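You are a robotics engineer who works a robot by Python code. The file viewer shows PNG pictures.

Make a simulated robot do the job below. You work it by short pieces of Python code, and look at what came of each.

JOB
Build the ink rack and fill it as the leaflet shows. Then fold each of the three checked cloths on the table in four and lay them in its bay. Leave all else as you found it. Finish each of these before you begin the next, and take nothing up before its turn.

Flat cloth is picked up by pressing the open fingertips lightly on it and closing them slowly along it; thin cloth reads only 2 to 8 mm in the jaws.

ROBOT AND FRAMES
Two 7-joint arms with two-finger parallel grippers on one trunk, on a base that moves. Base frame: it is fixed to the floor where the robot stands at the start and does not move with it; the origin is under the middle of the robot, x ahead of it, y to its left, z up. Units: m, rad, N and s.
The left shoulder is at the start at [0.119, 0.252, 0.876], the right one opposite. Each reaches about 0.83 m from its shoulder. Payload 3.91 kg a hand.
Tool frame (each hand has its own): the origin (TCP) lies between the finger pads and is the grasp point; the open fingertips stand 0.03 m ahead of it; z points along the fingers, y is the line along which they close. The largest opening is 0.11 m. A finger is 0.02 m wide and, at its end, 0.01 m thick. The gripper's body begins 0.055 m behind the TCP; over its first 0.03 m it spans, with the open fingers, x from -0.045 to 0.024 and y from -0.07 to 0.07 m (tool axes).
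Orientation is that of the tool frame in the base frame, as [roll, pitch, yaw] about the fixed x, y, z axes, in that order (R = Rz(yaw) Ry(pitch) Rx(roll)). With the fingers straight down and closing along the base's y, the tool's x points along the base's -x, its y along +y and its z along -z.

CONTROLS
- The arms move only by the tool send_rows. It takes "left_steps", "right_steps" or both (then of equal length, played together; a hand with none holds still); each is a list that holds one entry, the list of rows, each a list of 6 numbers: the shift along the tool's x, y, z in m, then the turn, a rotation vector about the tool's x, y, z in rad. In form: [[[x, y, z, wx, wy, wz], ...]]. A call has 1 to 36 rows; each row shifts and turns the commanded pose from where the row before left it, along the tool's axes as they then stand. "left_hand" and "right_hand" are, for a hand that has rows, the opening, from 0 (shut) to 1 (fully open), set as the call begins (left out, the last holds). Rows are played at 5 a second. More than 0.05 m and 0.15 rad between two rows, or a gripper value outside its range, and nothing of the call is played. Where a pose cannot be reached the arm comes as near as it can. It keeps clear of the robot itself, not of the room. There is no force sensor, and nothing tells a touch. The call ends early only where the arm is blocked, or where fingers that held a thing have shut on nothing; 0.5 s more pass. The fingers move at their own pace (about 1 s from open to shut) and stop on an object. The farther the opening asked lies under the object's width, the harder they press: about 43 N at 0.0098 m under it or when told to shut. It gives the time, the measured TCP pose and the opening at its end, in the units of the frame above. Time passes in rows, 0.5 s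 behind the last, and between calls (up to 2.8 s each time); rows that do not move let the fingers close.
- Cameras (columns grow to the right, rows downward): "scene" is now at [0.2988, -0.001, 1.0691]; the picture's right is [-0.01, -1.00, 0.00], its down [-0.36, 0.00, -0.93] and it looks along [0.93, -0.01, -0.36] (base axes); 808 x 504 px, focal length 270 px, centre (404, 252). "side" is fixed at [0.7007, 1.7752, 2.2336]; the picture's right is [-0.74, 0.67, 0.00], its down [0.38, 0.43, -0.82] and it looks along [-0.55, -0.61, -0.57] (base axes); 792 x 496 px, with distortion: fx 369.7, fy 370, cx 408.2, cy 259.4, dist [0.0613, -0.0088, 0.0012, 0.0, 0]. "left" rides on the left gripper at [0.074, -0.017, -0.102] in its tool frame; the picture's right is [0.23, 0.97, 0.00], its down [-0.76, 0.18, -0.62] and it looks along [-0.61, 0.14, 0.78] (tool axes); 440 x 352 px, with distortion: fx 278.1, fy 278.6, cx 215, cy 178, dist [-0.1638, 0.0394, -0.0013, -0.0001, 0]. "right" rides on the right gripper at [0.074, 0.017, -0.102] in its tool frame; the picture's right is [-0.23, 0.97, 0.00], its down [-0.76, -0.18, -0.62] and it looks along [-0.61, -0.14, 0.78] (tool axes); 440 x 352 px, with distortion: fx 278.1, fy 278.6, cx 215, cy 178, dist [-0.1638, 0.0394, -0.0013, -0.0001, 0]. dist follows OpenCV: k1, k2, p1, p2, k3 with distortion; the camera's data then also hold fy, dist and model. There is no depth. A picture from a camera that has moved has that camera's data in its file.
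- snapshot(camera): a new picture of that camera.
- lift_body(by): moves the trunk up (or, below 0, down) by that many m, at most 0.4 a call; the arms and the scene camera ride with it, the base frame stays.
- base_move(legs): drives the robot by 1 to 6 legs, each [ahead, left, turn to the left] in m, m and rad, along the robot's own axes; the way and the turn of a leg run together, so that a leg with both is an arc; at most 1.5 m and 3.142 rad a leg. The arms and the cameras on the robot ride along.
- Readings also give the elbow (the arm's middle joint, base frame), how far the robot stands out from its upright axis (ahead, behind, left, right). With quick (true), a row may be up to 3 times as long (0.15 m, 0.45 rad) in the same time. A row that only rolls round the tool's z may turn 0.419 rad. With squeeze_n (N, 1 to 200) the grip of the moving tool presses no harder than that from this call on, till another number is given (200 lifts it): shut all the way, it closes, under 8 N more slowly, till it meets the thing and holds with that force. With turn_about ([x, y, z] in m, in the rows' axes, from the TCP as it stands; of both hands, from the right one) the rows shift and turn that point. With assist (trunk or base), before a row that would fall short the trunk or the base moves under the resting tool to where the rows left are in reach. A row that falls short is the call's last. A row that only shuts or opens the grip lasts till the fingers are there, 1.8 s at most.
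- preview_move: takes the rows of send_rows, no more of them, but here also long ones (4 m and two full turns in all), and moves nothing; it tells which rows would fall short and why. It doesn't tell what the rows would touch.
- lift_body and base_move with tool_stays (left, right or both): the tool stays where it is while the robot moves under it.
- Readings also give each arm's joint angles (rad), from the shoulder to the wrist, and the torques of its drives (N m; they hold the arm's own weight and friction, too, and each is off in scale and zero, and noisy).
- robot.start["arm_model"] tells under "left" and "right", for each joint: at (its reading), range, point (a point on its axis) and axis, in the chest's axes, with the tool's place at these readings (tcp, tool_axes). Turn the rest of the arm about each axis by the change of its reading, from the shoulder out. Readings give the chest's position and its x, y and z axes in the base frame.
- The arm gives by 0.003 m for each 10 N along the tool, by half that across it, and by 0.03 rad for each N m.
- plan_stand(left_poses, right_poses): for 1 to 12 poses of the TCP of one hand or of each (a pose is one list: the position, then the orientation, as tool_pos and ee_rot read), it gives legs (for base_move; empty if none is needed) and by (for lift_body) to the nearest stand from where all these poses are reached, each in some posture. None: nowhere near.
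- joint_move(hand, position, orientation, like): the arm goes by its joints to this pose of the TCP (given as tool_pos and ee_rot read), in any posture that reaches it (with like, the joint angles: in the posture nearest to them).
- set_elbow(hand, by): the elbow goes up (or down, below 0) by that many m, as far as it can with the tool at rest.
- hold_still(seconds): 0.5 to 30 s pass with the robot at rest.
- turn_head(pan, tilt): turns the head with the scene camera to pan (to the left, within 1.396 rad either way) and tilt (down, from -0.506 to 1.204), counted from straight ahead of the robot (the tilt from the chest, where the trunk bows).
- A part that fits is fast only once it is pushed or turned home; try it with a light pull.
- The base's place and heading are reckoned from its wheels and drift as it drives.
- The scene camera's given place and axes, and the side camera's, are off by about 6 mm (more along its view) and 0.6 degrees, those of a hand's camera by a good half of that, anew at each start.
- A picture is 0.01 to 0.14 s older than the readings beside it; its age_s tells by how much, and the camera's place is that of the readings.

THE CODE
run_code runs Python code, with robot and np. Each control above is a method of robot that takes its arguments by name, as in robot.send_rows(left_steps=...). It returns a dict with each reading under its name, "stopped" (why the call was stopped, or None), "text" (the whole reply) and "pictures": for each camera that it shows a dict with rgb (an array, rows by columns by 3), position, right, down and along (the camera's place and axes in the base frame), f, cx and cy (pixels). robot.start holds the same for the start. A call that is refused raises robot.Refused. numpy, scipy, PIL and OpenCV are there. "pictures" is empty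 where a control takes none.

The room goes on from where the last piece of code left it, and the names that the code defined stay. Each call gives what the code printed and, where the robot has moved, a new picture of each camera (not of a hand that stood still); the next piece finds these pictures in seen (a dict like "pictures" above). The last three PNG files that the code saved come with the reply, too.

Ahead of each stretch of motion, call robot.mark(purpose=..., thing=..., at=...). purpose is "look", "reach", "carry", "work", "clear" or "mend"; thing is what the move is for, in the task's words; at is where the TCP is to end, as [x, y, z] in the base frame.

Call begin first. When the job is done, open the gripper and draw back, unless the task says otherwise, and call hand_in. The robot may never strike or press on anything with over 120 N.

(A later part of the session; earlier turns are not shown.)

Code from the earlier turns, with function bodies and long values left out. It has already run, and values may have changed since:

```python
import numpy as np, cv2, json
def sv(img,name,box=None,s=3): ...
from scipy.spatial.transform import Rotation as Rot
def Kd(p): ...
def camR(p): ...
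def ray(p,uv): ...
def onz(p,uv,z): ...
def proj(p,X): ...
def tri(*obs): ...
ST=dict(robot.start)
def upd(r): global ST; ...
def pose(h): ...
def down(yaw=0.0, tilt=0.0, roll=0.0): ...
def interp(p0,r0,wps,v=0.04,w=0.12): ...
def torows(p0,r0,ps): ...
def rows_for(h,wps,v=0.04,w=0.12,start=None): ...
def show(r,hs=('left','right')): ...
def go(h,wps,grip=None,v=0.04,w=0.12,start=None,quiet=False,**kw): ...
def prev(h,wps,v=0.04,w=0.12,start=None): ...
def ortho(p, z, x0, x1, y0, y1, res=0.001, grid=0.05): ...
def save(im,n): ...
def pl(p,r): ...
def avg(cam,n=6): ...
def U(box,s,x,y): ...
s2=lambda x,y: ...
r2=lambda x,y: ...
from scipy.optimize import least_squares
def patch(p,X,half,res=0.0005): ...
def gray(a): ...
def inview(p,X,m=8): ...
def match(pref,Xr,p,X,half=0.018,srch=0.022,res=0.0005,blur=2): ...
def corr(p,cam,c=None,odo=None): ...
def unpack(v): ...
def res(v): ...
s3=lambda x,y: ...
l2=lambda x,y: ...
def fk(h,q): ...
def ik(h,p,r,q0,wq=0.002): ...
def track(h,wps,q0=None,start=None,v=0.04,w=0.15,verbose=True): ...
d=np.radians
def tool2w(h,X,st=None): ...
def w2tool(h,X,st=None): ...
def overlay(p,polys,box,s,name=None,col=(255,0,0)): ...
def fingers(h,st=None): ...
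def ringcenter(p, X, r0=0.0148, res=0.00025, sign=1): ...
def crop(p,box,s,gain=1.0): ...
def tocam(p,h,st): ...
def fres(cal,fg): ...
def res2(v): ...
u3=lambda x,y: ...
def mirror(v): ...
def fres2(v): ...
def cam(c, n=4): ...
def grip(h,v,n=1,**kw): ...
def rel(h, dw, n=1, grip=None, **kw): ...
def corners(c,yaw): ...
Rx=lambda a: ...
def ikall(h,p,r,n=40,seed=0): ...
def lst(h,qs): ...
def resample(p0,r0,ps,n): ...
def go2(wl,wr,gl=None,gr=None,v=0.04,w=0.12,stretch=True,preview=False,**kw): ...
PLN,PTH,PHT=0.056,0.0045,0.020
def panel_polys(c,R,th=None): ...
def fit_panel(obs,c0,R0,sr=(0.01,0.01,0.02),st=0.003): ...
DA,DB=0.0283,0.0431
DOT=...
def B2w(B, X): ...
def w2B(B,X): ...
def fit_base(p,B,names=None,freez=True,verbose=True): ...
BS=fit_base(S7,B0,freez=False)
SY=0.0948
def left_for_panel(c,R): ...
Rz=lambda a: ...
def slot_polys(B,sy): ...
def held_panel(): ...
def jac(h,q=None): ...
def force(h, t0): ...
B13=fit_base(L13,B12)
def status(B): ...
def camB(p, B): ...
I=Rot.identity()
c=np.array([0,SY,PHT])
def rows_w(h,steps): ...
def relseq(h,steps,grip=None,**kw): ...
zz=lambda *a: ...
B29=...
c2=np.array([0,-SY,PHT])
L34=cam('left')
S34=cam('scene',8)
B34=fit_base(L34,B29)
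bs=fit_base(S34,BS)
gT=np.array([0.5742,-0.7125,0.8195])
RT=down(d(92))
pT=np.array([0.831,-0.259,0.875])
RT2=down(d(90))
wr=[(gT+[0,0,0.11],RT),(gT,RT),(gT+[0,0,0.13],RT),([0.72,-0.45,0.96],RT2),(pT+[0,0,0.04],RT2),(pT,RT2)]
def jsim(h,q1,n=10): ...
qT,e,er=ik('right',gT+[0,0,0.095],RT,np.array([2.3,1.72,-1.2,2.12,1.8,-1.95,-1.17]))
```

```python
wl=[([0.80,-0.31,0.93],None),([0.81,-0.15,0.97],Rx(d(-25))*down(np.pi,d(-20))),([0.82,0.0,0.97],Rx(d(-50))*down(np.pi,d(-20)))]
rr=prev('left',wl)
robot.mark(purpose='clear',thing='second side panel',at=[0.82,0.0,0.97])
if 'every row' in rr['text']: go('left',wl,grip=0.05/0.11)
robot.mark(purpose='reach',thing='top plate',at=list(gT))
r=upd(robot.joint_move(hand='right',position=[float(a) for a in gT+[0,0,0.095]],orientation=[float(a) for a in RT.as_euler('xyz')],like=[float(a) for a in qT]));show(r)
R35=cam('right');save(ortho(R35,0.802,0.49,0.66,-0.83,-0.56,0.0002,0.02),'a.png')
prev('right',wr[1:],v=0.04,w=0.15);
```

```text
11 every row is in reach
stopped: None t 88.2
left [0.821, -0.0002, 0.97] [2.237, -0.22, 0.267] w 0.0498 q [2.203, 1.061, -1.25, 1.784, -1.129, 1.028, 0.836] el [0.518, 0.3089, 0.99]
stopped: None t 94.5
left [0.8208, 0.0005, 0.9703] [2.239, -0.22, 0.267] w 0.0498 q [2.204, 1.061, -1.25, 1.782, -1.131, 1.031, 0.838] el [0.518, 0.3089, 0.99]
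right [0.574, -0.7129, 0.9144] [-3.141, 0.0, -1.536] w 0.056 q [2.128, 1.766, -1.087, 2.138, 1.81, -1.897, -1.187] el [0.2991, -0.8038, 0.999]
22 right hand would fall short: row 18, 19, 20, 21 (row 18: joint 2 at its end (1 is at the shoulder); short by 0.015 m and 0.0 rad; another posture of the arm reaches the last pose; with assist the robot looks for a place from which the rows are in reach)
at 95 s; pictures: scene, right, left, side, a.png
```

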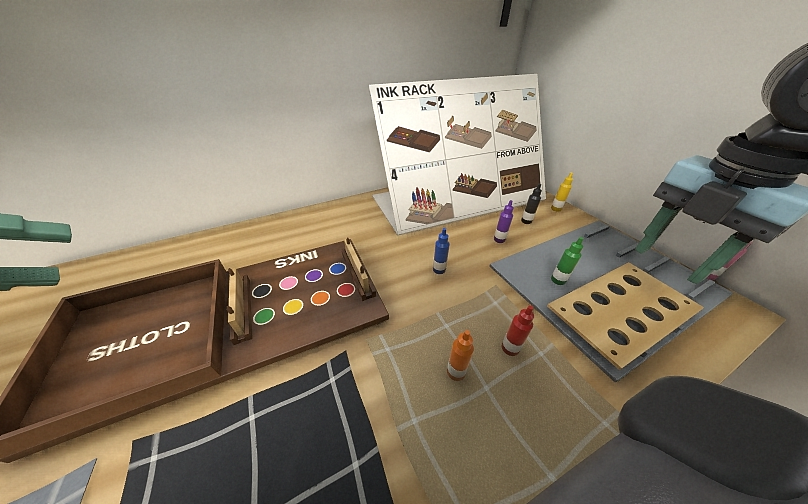

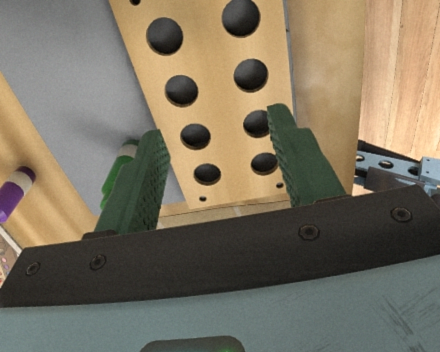

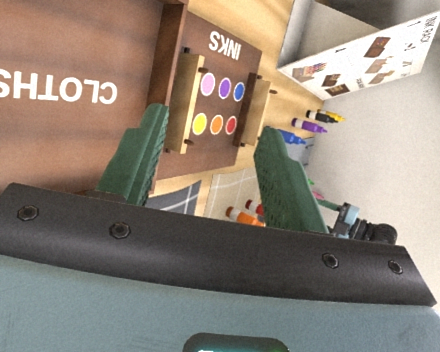

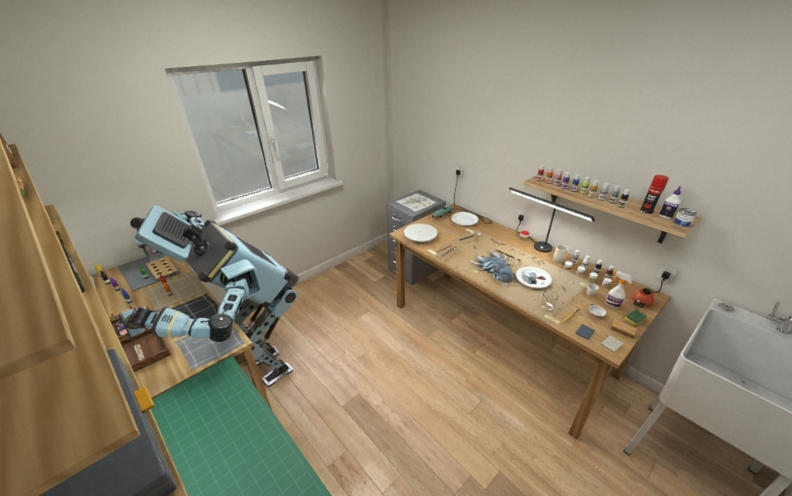

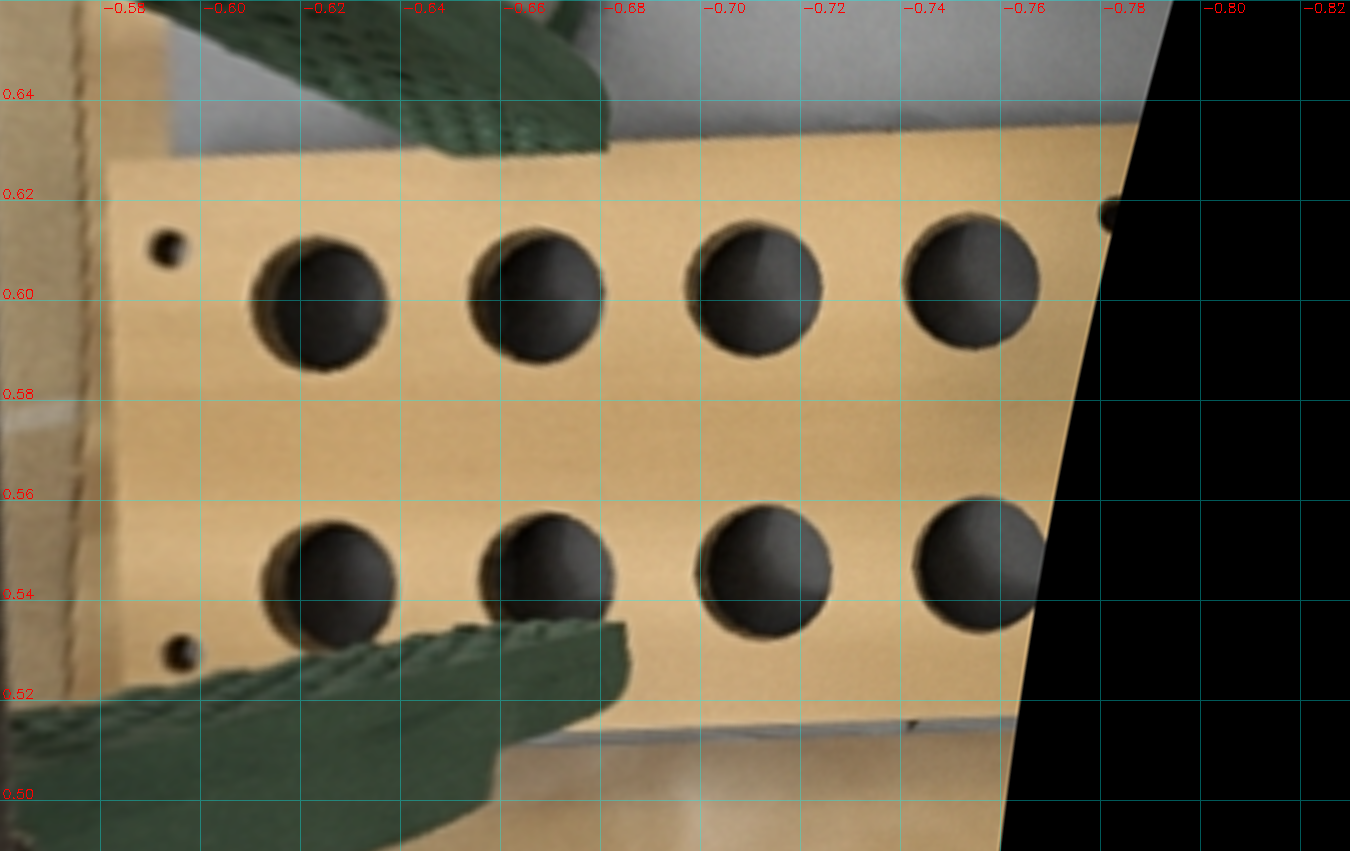

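```python
gT=np.array([0.574,-0.7118,0.8195]);RT=down(d(92.1))
go('right',[(gT+[0,0,0.022],RT,0.022)],grip=0.0455/0.11)
R36=cam('right');t0=np.array(ST['right_joint torques'])
def holecenter(p,X,r0=0.0136,res=0.00025):
    X=np.array(X,float)
    for it in range(3):
        half=0.024;im=patch(p,X,half,res).astype('f4');g=cv2.GaussianBlur(im[...,0],(0,0),1.5);c=half/res;pts=[]
        for a in np.arange(0,2*np.pi,np.pi/24):
            rs=np.arange(r0-0.004/(it+1),r0+0.004/(it+1),res/2)/res
            v=cv2.remap(g,(c+rs*np.cos(a)).astype('f4')[None],(c+rs*np.sin(a)).astype('f4')[None],cv2.INTER_LINEAR)[0]
            gv=np.diff(v);k=np.argmax(gv)
            if 0<k<len(gv)-1 and v[-1]>0.6*g.max(): pts.append([(rs[k]+.25)*np.cos(a),(rs[k]+.25)*np.sin(a)])
        pts=np.array(pts)
        if len(pts)<12: return None,None
        s=least_squares(lambda z:np.hypot(pts[:,0]-z[0],pts[:,1]-z[1])-z[2],[0,0,r0/res],loss='cauchy',f_scale=0.7)
        X=X+np.array([-s.x[1]*res,-s.x[0]*res,0]);r0=s.x[2]*res
    return X,r0
hs=[holecenter(R36,X) for X in [(0.6023,-0.7107,.8027),(0.5457,-0.7128,.8027),(0.6038,-0.7543,.8027),(0.5472,-0.7562,.8027)]]
for X,r in hs: print(X,r,None if X is None else w2tool('right',X))
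sv(R36['rgb'],'a.png',(80,0,360,220),4)
```

```text
stopped: None t 95.8
right [0.574, -0.7113, 0.8417] [-3.141, -0.002, -1.532] w 0.0459 q [2.084, 1.827, -1.299, 2.211, 1.684, -1.67, -1.211] el [0.281, -0.8021, 0.998]
[ 0.6017 -0.7102  0.8027] 0.013740562206085882 [-0.0001 -0.0277  0.039 ]
[ 0.5449 -0.7123  0.8027] 0.01374045425461071 [-0.0002  0.0291  0.039 ]
[ 0.6035 -0.7536  0.8027] 0.013724586038909307 [ 0.0434 -0.0278  0.0391]
[ 0.5466 -0.7558  0.8027] 0.013725596466086797 [0.0434 0.0291 0.0391]
at 96 s; pictures: scene, right, side, a.png
```

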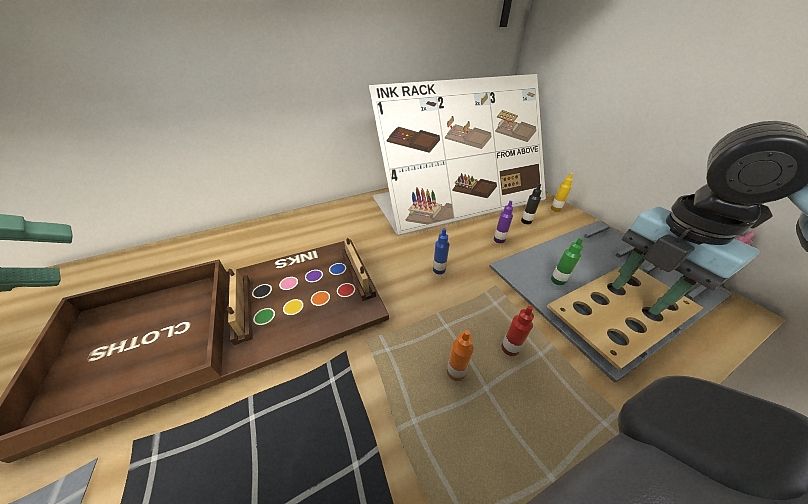

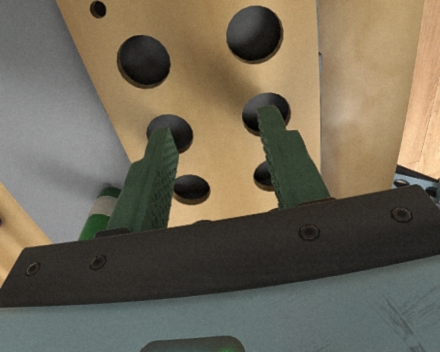

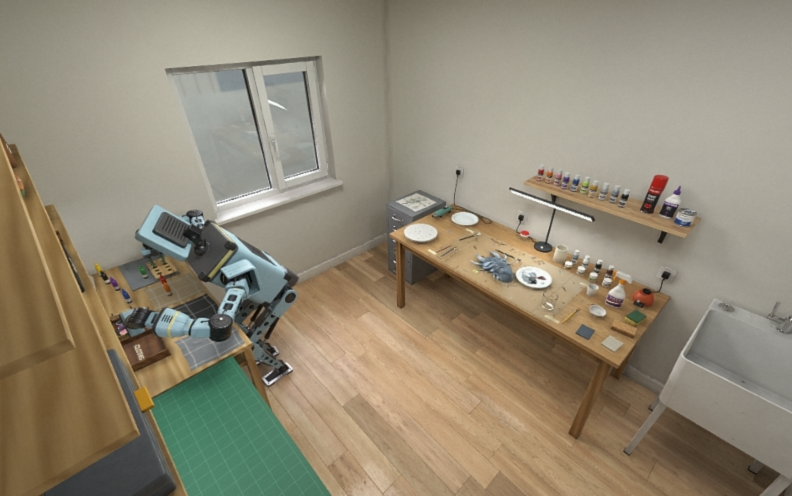

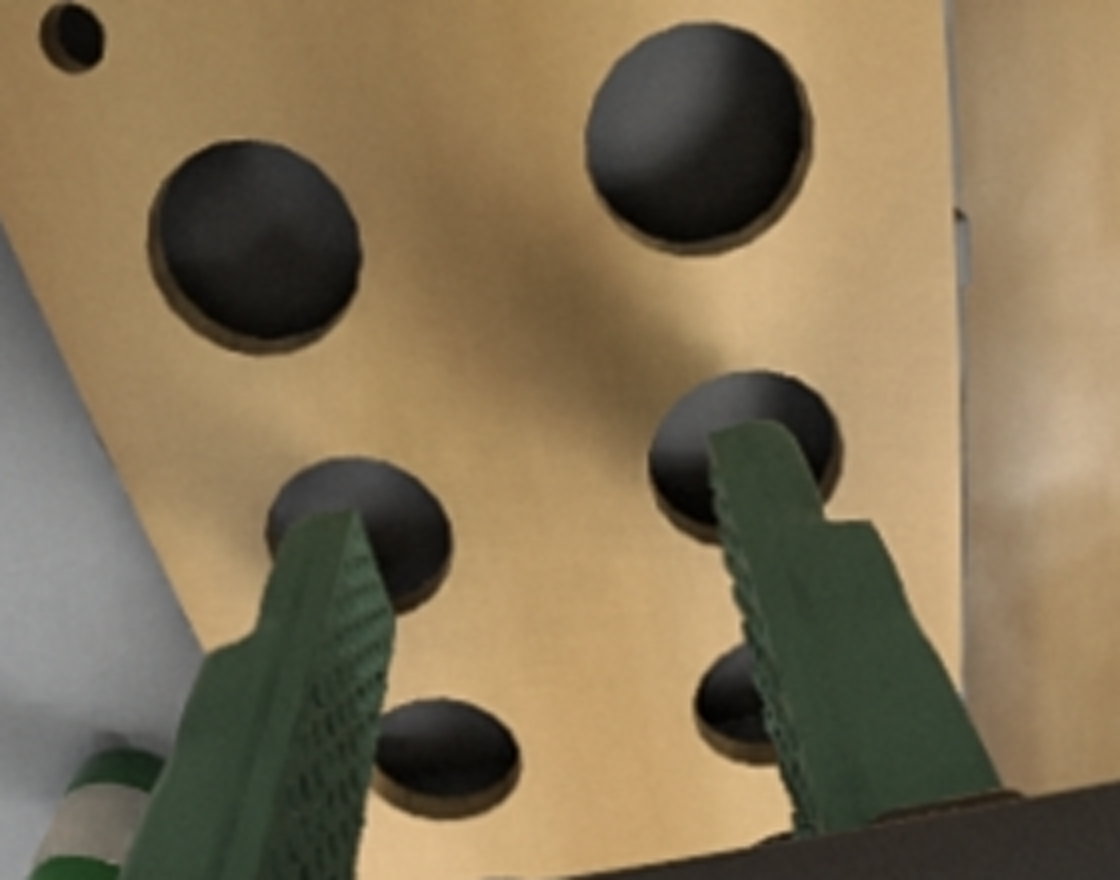

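```python
relseq('right',[[-0.0007,0,-0.007]]+zz(-.007,-.007))
print(force('right',t0))
if force('right',t0)[2]>-8:
    grip('right',0,squeeze_n=30)
R37=cam('right');sv(R37['rgb'],'a.png',(80,0,360,220),4)
p0=pose('right')[0]
for name,w_ in {'A':[(p0+[0,0,0.115],RT),([0.72,-0.45,0.94],RT2),(pT+[0,0,0.05],RT2),(pT,RT2)],
 'B':[(p0+[0,0,0.115],RT),([0.70,-0.70,0.935],RT2),([0.80,-0.5,0.935],RT2),(pT+[0,0,0.05],RT2),(pT,RT2)],
 'C':[(p0+[0,-0.0,0.11],RT),([0.70,-0.74,0.93],RT2),([0.80,-0.5,0.93],RT2),(pT+[0,0,0.05],RT2),(pT,RT2)],
 'D':[(p0+[0,0,0.115],RT),([0.60,-0.55,0.935],RT2),([0.75,-0.40,0.935],RT2),(pT+[0,0,0.05],RT2),(pT,RT2)]}.items():
    for v in(0.04,0.025): print(name,v,end=' ');prev('right',w_,v=v)
```

```text
stopped: None t 96.7
right [0.5737, -0.7118, 0.8212] [-3.141, -0.002, -1.532] w 0.0459 q [2.047, 1.836, -1.342, 2.22, 1.648, -1.602, -1.215] el [0.2791, -0.801, 0.999]
tq [3.33, 2.7, 7.46, -0.41, -0.04, -0.03, 0.01]
[-1.737   0.4309 -0.8267 -0.1554 -0.3665  0.0402]
stopped: None t 97.6
right [0.5736, -0.7117, 0.8212] [-3.141, -0.002, -1.532] w 0.0277 q [2.047, 1.836, -1.342, 2.22, 1.648, -1.602, -1.215] el [0.2791, -0.801, 0.999]
A 0.04 19 every row is in reach
A 0.025 28 every row is in reach
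B 0.04 22 every row is in reach
B 0.025 32 every row is in reach
C 0.04 23 every row is in reach
C 0.025 34 every row is in reach
D 0.04 21 every row is in reach
D 0.025 30 every row is in reach
at 98 s; pictures: scene, right, side, a.png
```

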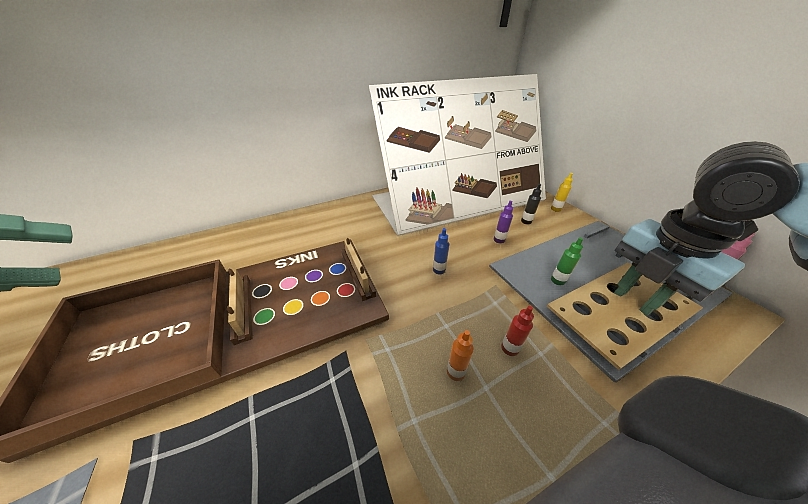

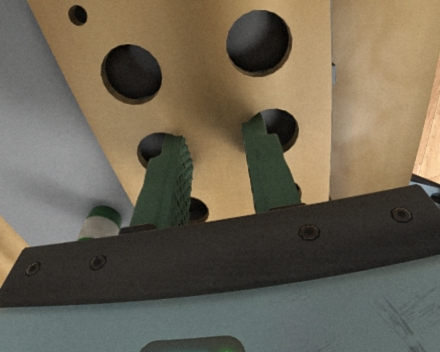

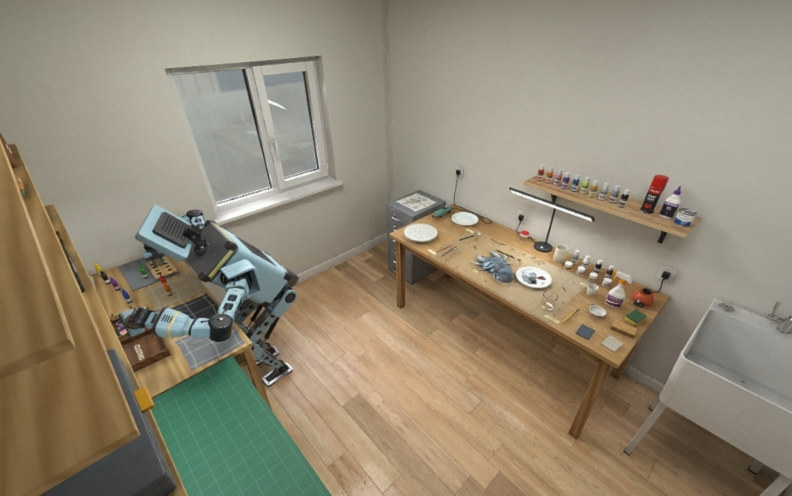

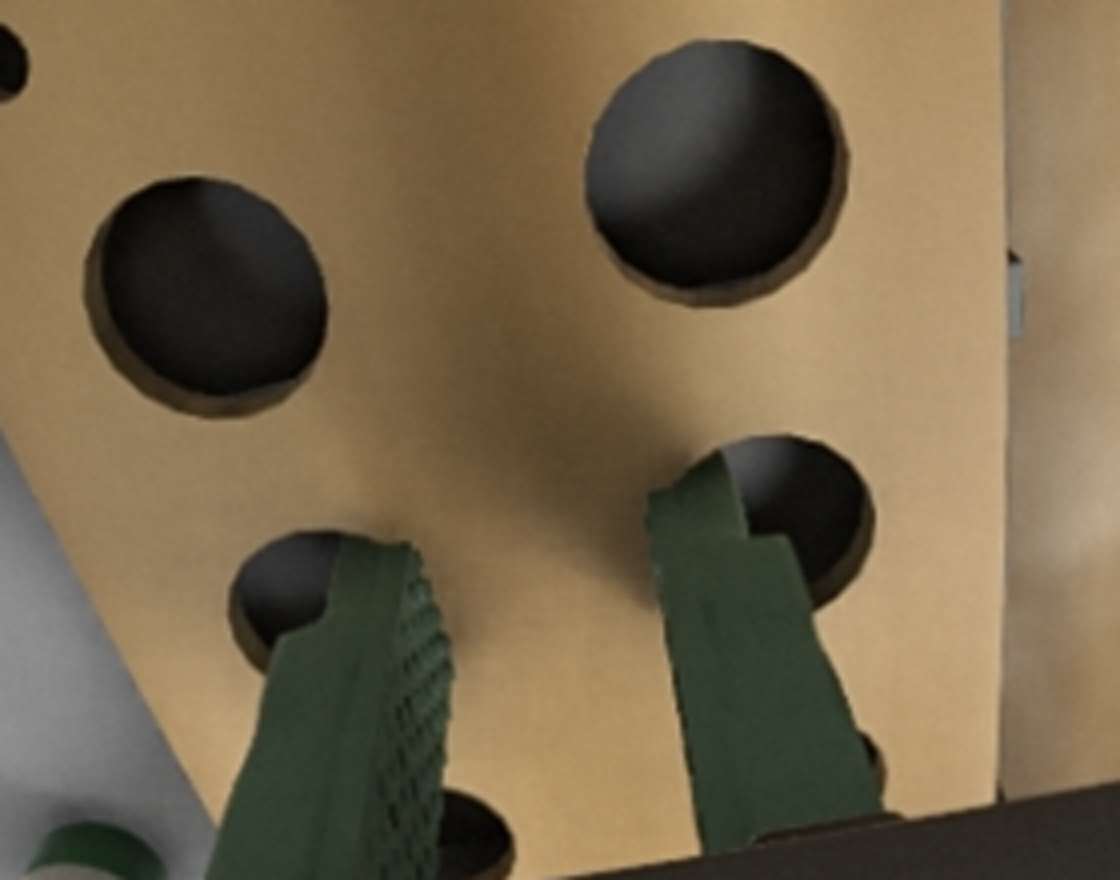

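```python
pH=np.array([0.831,-0.2595,0.884]);RT2=down(d(89.6))
wr=[(p0+[0,0,0.02],RT,0.01),(p0+[0,0,0.118],RT,0.035),([0.72,-0.45,0.942],RT2),(pH+[0,0,0.052],RT2),(pH,RT2,0.015)]
rr=prev('right',wr)
if 'every row' in rr['text']:
    robot.mark(purpose='carry',thing='top plate',at=list(pH-[0,0,0.025]))
    go('right',wr)
    R38=cam('right');L38=cam('left');S38=cam('scene',8)
    sv(S38['rgb'],'a.png',(200,190,420,370),6);sv(L38['rgb'],'b.png',(150,20,310,190),7);sv(R38['rgb'],'c.png',(0,0,440,240),3)
```

```text
23 every row is in reach
stopped: None t 102.7
right [0.8325, -0.2598, 0.8839] [3.138, 0.002, -1.578] w 0.0277 q [2.361, 0.22, -1.522, 1.279, 1.693, -1.689, -0.489] el [0.6621, -0.514, 1.034]
at 103 s; pictures: scene, right, side, a.png, b.png, c.png
```

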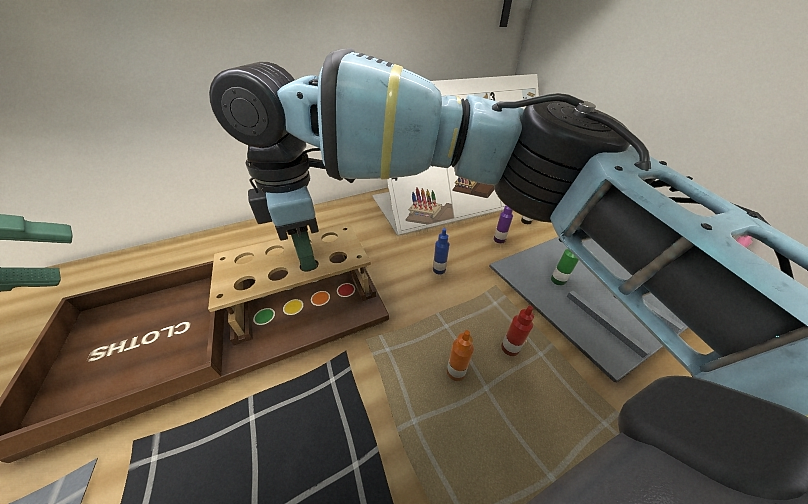

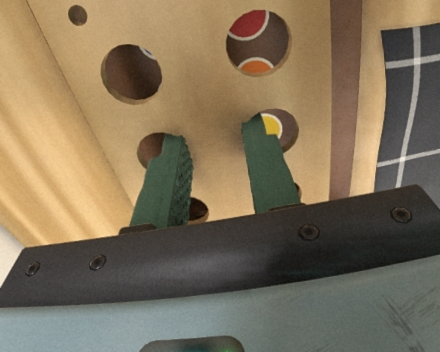

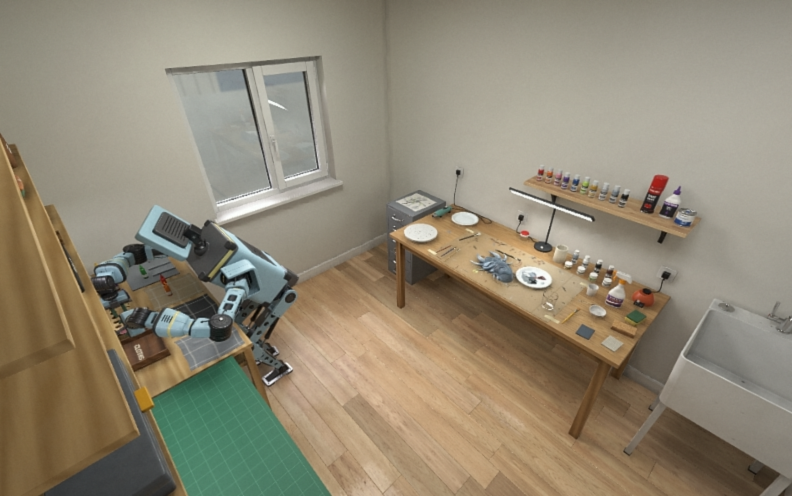

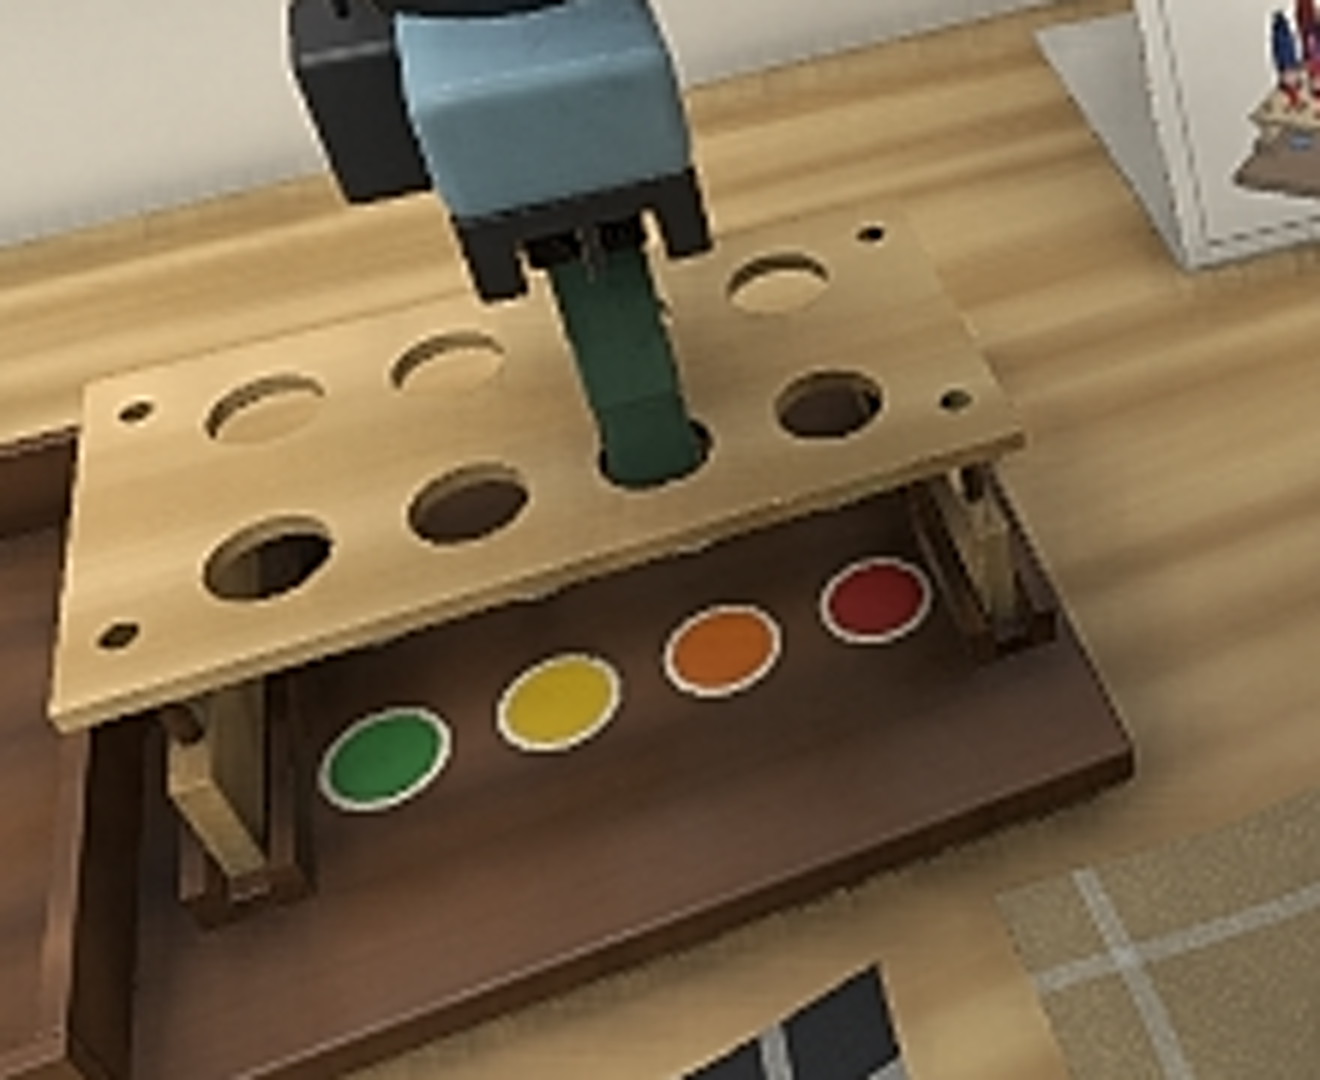

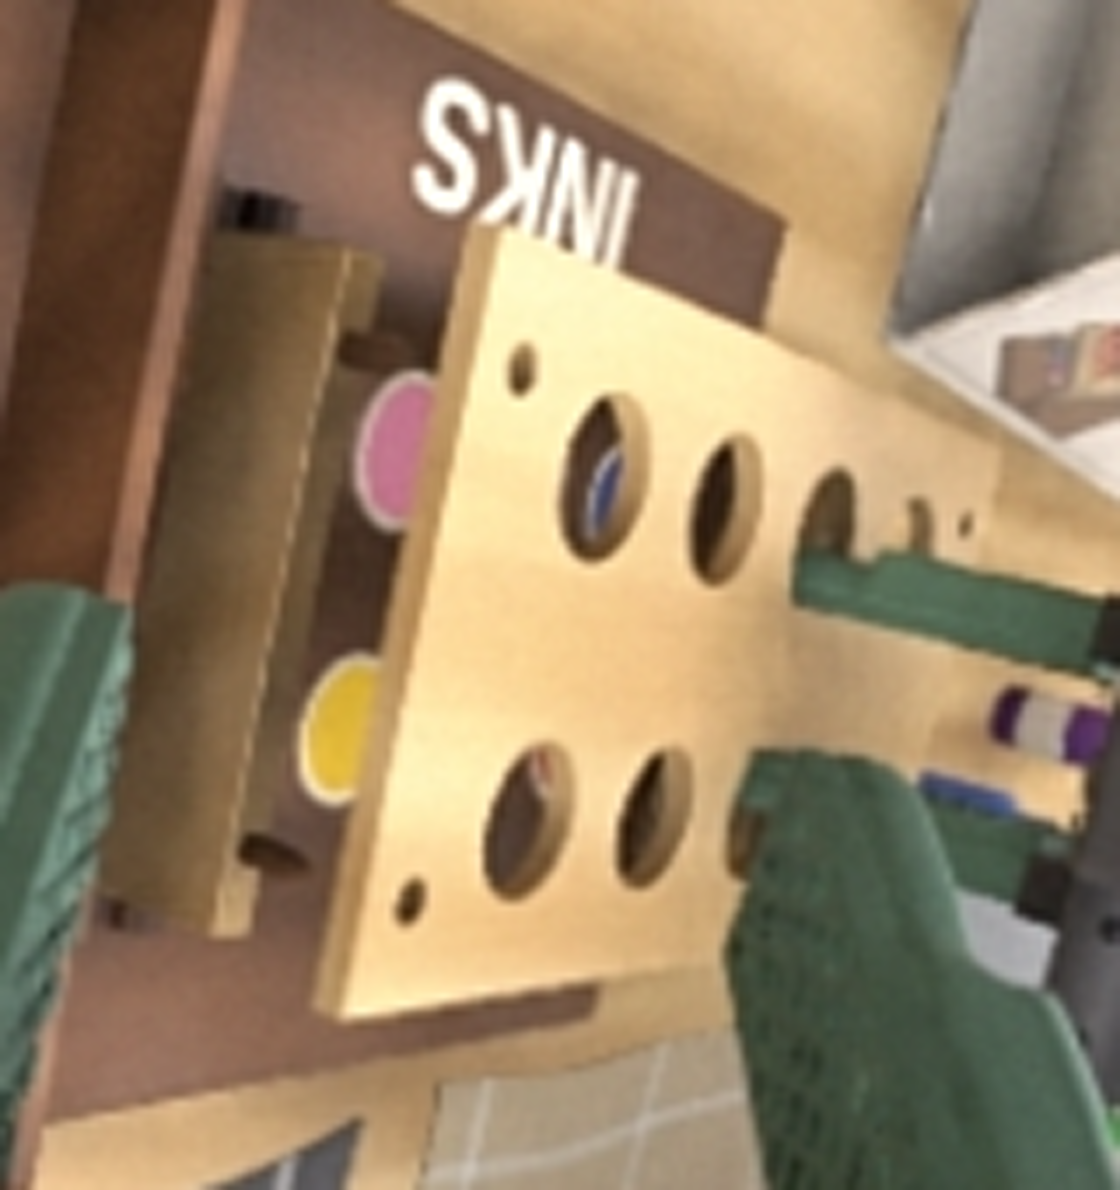

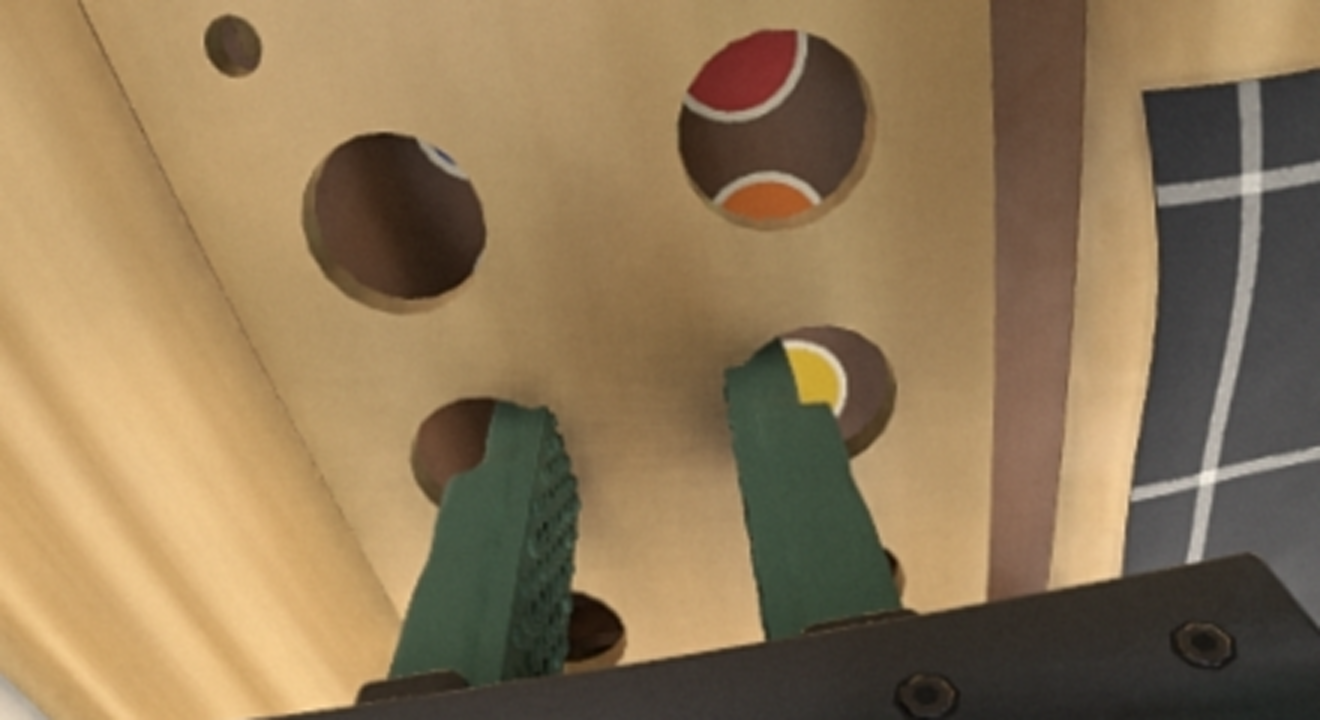

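```python
bs=fit_base(S38,BS,['green','yellow','orange','red']);S38b=camB(S38,BS)
HX,HY=0.0406,0.0948
def fit_plate(sobs,lobs,lcam,lref,z0):
    def f(v):
        Rp=Rot.from_rotvec(v[3:6]);out=[]
        for p,X,uv in sobs: out+=list((proj(p,Rp.apply(X)+v[:3])[0]-uv)/0.25)
        q=camB(lcam,v[6:10])
        for X,uv in lobs: out+=list((proj(q,Rp.apply(X)+v[:3])[0]-uv)/0.3)
        for X,uv in lref: out+=list((proj(q,X)[0]-uv)/0.4)
        return np.r_[out,v[3:6]/0.02,(v[6:10]-B13)/np.array([.003,.003,.003,.005])]
    s=least_squares(f,np.r_[0,0,z0,0,0,0,B13],x_scale=0.003)
    print('plate',s.x[:3],'rot deg',np.degrees(s.x[3:6]),'left base',s.x[6:],f(s.x).round(1));return s.x
sa=lambda x,y:U((200,190),6,x,y);la=lambda x,y:U((150,20),7,x,y)
sobs=[(S38b,[HX,HY,0],sa(136,411)),(S38b,[-HX,HY,0],sa(118,634)),(S38b,[HX,-HY,0],sa(871,233)),(S38b,[-HX,-HY,0],sa(955,400))]
for X in[(-DA,1.5*DB),(-DA,.5*DB),(-DA,-1.5*DB)]:
    c_,r_=holecenter(S38b,[X[0]+0.002,X[1]-0.002,0.07]);print(X,c_,r_)
    if c_ is not None: sobs.append((S38b,[*X,0],proj(S38b,c_)[0]))
lobs=[([HX,HY,0],la(521,368)),([-HX,HY,0],la(409,900)),([HX,-HY,0],la(965,523))]
lref=[([PLN+.0005,SY+PTH,.04],la(352,251)),([PLN+.0005,SY-PTH,.04],la(383,260)),([-PLN+.0005,SY+PTH,.04],la(215,936)),([-PLN+.0005,SY-PTH,.04],la(248,934)),([-HX+.0005,SY,.053],la(305,860))]
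for k in('pink','yellow'):
    c_,r_=ringcenter(L38,B2w(B13,[*DOT[k],0]));print(k,c_,r_)
    if c_ is not None: lref.append(([*DOT[k],0],proj(L38,c_)[0]))
v=fit_plate(sobs,lobs,L38,lref,0.07)
```

```text
base [ 0.8288 -0.2356  0.7961] yaw -0.46 ['green', 'yellow', 'orange', 'red'] [-0.  0.  0. -0. -0. -0. -0.  0.]
(-0.0283, 0.06465) [-0.0276  0.0634  0.07  ] 0.012497928716198365
(-0.0283, 0.02155) [-0.025   0.0204  0.07  ] 0.014352888032006824
(-0.0283, -0.06465) [-0.022  -0.0637  0.07  ] 0.013437244724769117
pink [ 0.8558 -0.2103  0.7967] 0.013758696985844051
yellow [ 0.7999 -0.21    0.7967] 0.014292569748938236
plate [0.0026 0.0005 0.0724] rot deg [ 0.6531 -0.0461  0.5866] left base [ 0.8266 -0.2382  0.7923 -0.0141] [ 0.8  1.   5.9  4.4  1.1 -0.4  4.2  1.2 -8.  -7.2 -5.8 -2.3  3.2  1.1
 -0.6  1.9 -1.5 -1.  -0.2 -2.  -0.  -2.5  1.4 -1.1 -0.5 -0.   0.4 -0.4
  0.8  2.9  0.9  1.4  0.4  0.5  0.6 -0.   0.5 -1.1 -1.7 -1.5 -2.2]
at 103 s; pictures: none, as the robot has not moved
```

```python
v=fit_plate(sobs[:4]+[(S38b,[-DA,1.5*DB,0],sa(268,558)),(S38b,[-DA,.5*DB,0],sa(468,503)),(S38b,[-DA,-1.5*DB,0],sa(828,404))],lobs,L38,lref[:5]+lref[6:],0.07)
def circ(c,r,n=16): return [[c[0]+r*np.cos(a),c[1]+r*np.sin(a),c[2]] for a in np.linspace(0,2*np.pi,n+1)]
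def plate_polys(c,R=I):
    o=[[[.058,.108,0],[-.058,.108,0],[-.058,-.108,0],[.058,-.108,0],[.058,.108,0]]]
    o+=[circ([*DOT[k],0],.0137) for k in DOT]+[circ([a*HX,b*HY,0],.004,8) for a in(-1,1) for b in(-1,1)]
    return [R.apply(np.array(x))+c for x in o]
pp=plate_polys(v[:3],Rot.from_rotvec(v[3:6]))+panel_polys(c,I)+panel_polys(c2,I)
overlay(S38b,pp,(200,215,400,350),7,'a.png');overlay(camB(L38,v[6:]),pp,(150,20,310,190),7,'b.png')
for k in('red','orange','yellow'):
    print(k,ringcenter(R38,B2w(np.array([0.831,-0.238,0.794,d(-.4)]),[*DOT[k],0])))
```

```text
plate [0.0021 0.0015 0.0737] rot deg [ 0.4563  0.7892 -0.0937] left base [ 0.8269 -0.2388  0.7917 -0.0086] [-1.1 -0.4 -1.1  1.3  0.7 -0.1  1.3  0.5  0.4 -1.   0.5 -0.8  0.1 -0.2
 -1.   0.6 -0.  -1.1  0.2 -0.  -0.8 -1.8  0.7 -0.5 -0.2  0.1  0.6 -0.3
  0.9  3.1  0.5  0.1  0.4  0.7 -0.1 -1.  -1.9 -1.7 -1.1]
red (array([ 0.8019, -0.3053,  0.794 ]), np.float64(0.0138462143722288))
orange (array([ 0.8034, -0.2606,  0.794 ]), np.float64(0.01687309969839504))
yellow (array([ 0.8027, -0.2201,  0.794 ]), np.float64(0.014386317454898703))
at 103 s; pictures: a.png, b.png
```

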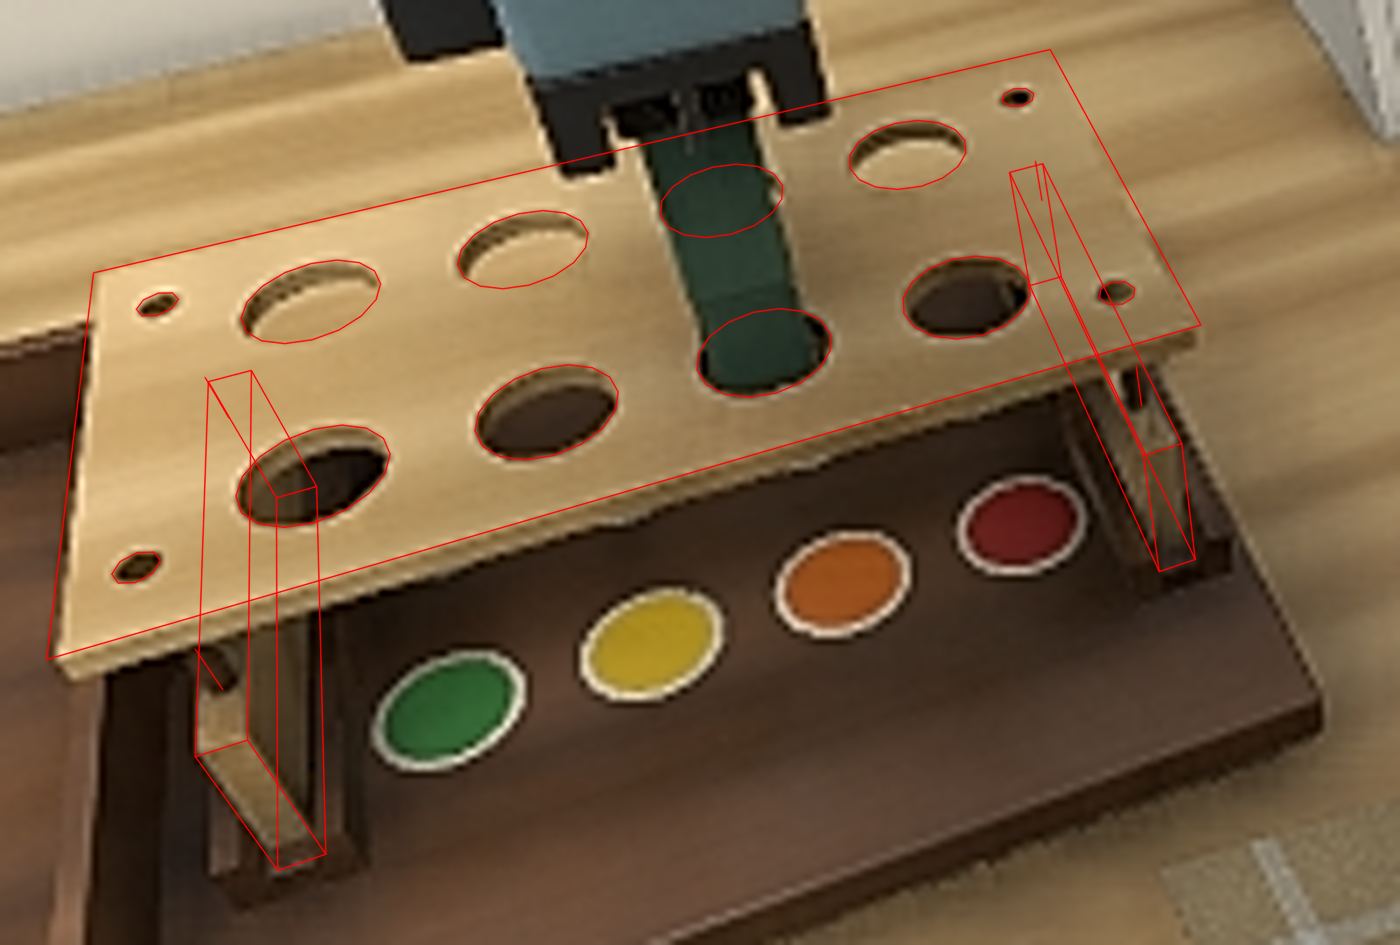

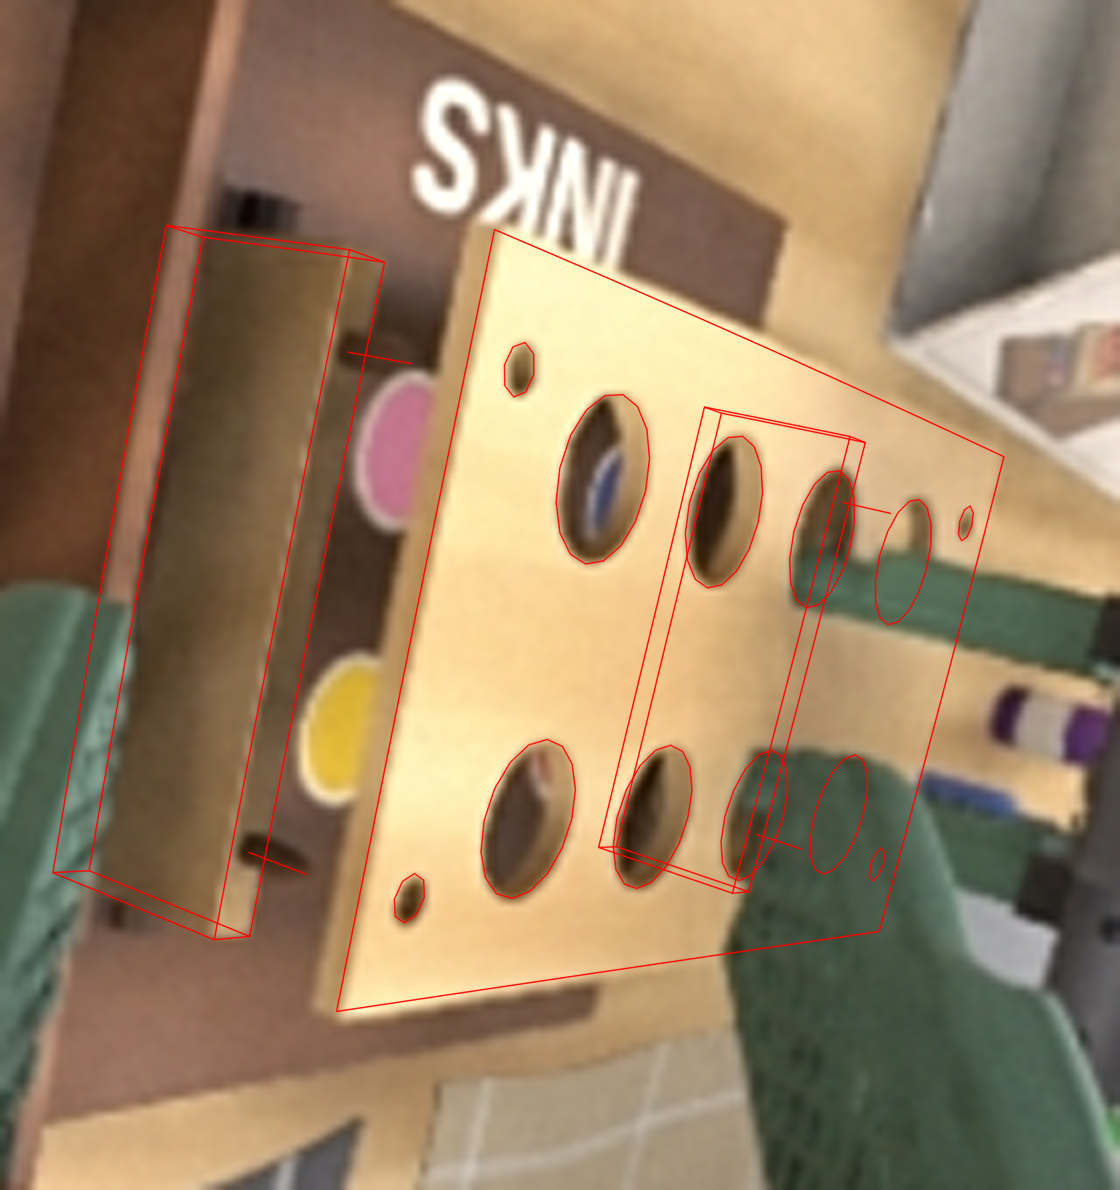

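```python
p_,R_=pose('right')
Rn=Rot.from_rotvec([d(-0.25),d(-0.45),0])*R_
go('right',[(p_+[-0.0016,-0.0012,-0.0125],Rn,0.007)])
t0=np.array(ST['right_joint torques']);print(t0)
R39=cam('right');L39=cam('left');S39=cam('scene',8)
pp=plate_polys(np.array([0.0006,0,0.0612]))+panel_polys(c,I)+panel_polys(c2,I)
overlay(camB(S39,BS),pp,(200,215,400,350),7,'a.png');overlay(camB(L39,v[6:]),pp,(150,20,310,190),7,'b.png');save(np.hstack([crop(R38,(55,0,105,40),14,1.5),crop(R39,(55,0,105,40),14,1.5)]),'c.png')
```

```text
stopped: None t 103.5
right [0.8302, -0.2613, 0.8707] [-3.136, -0.002, -1.578] w 0.0277 q [2.354, 0.232, -1.555, 1.314, 1.689, -1.653, -0.473] el [0.6618, -0.5189, 1.0321]
[20.53  0.57  8.72 -1.31  0.16 -0.2  -0.05]
at 103 s; pictures: scene, right, side, a.png, b.png, c.png
```

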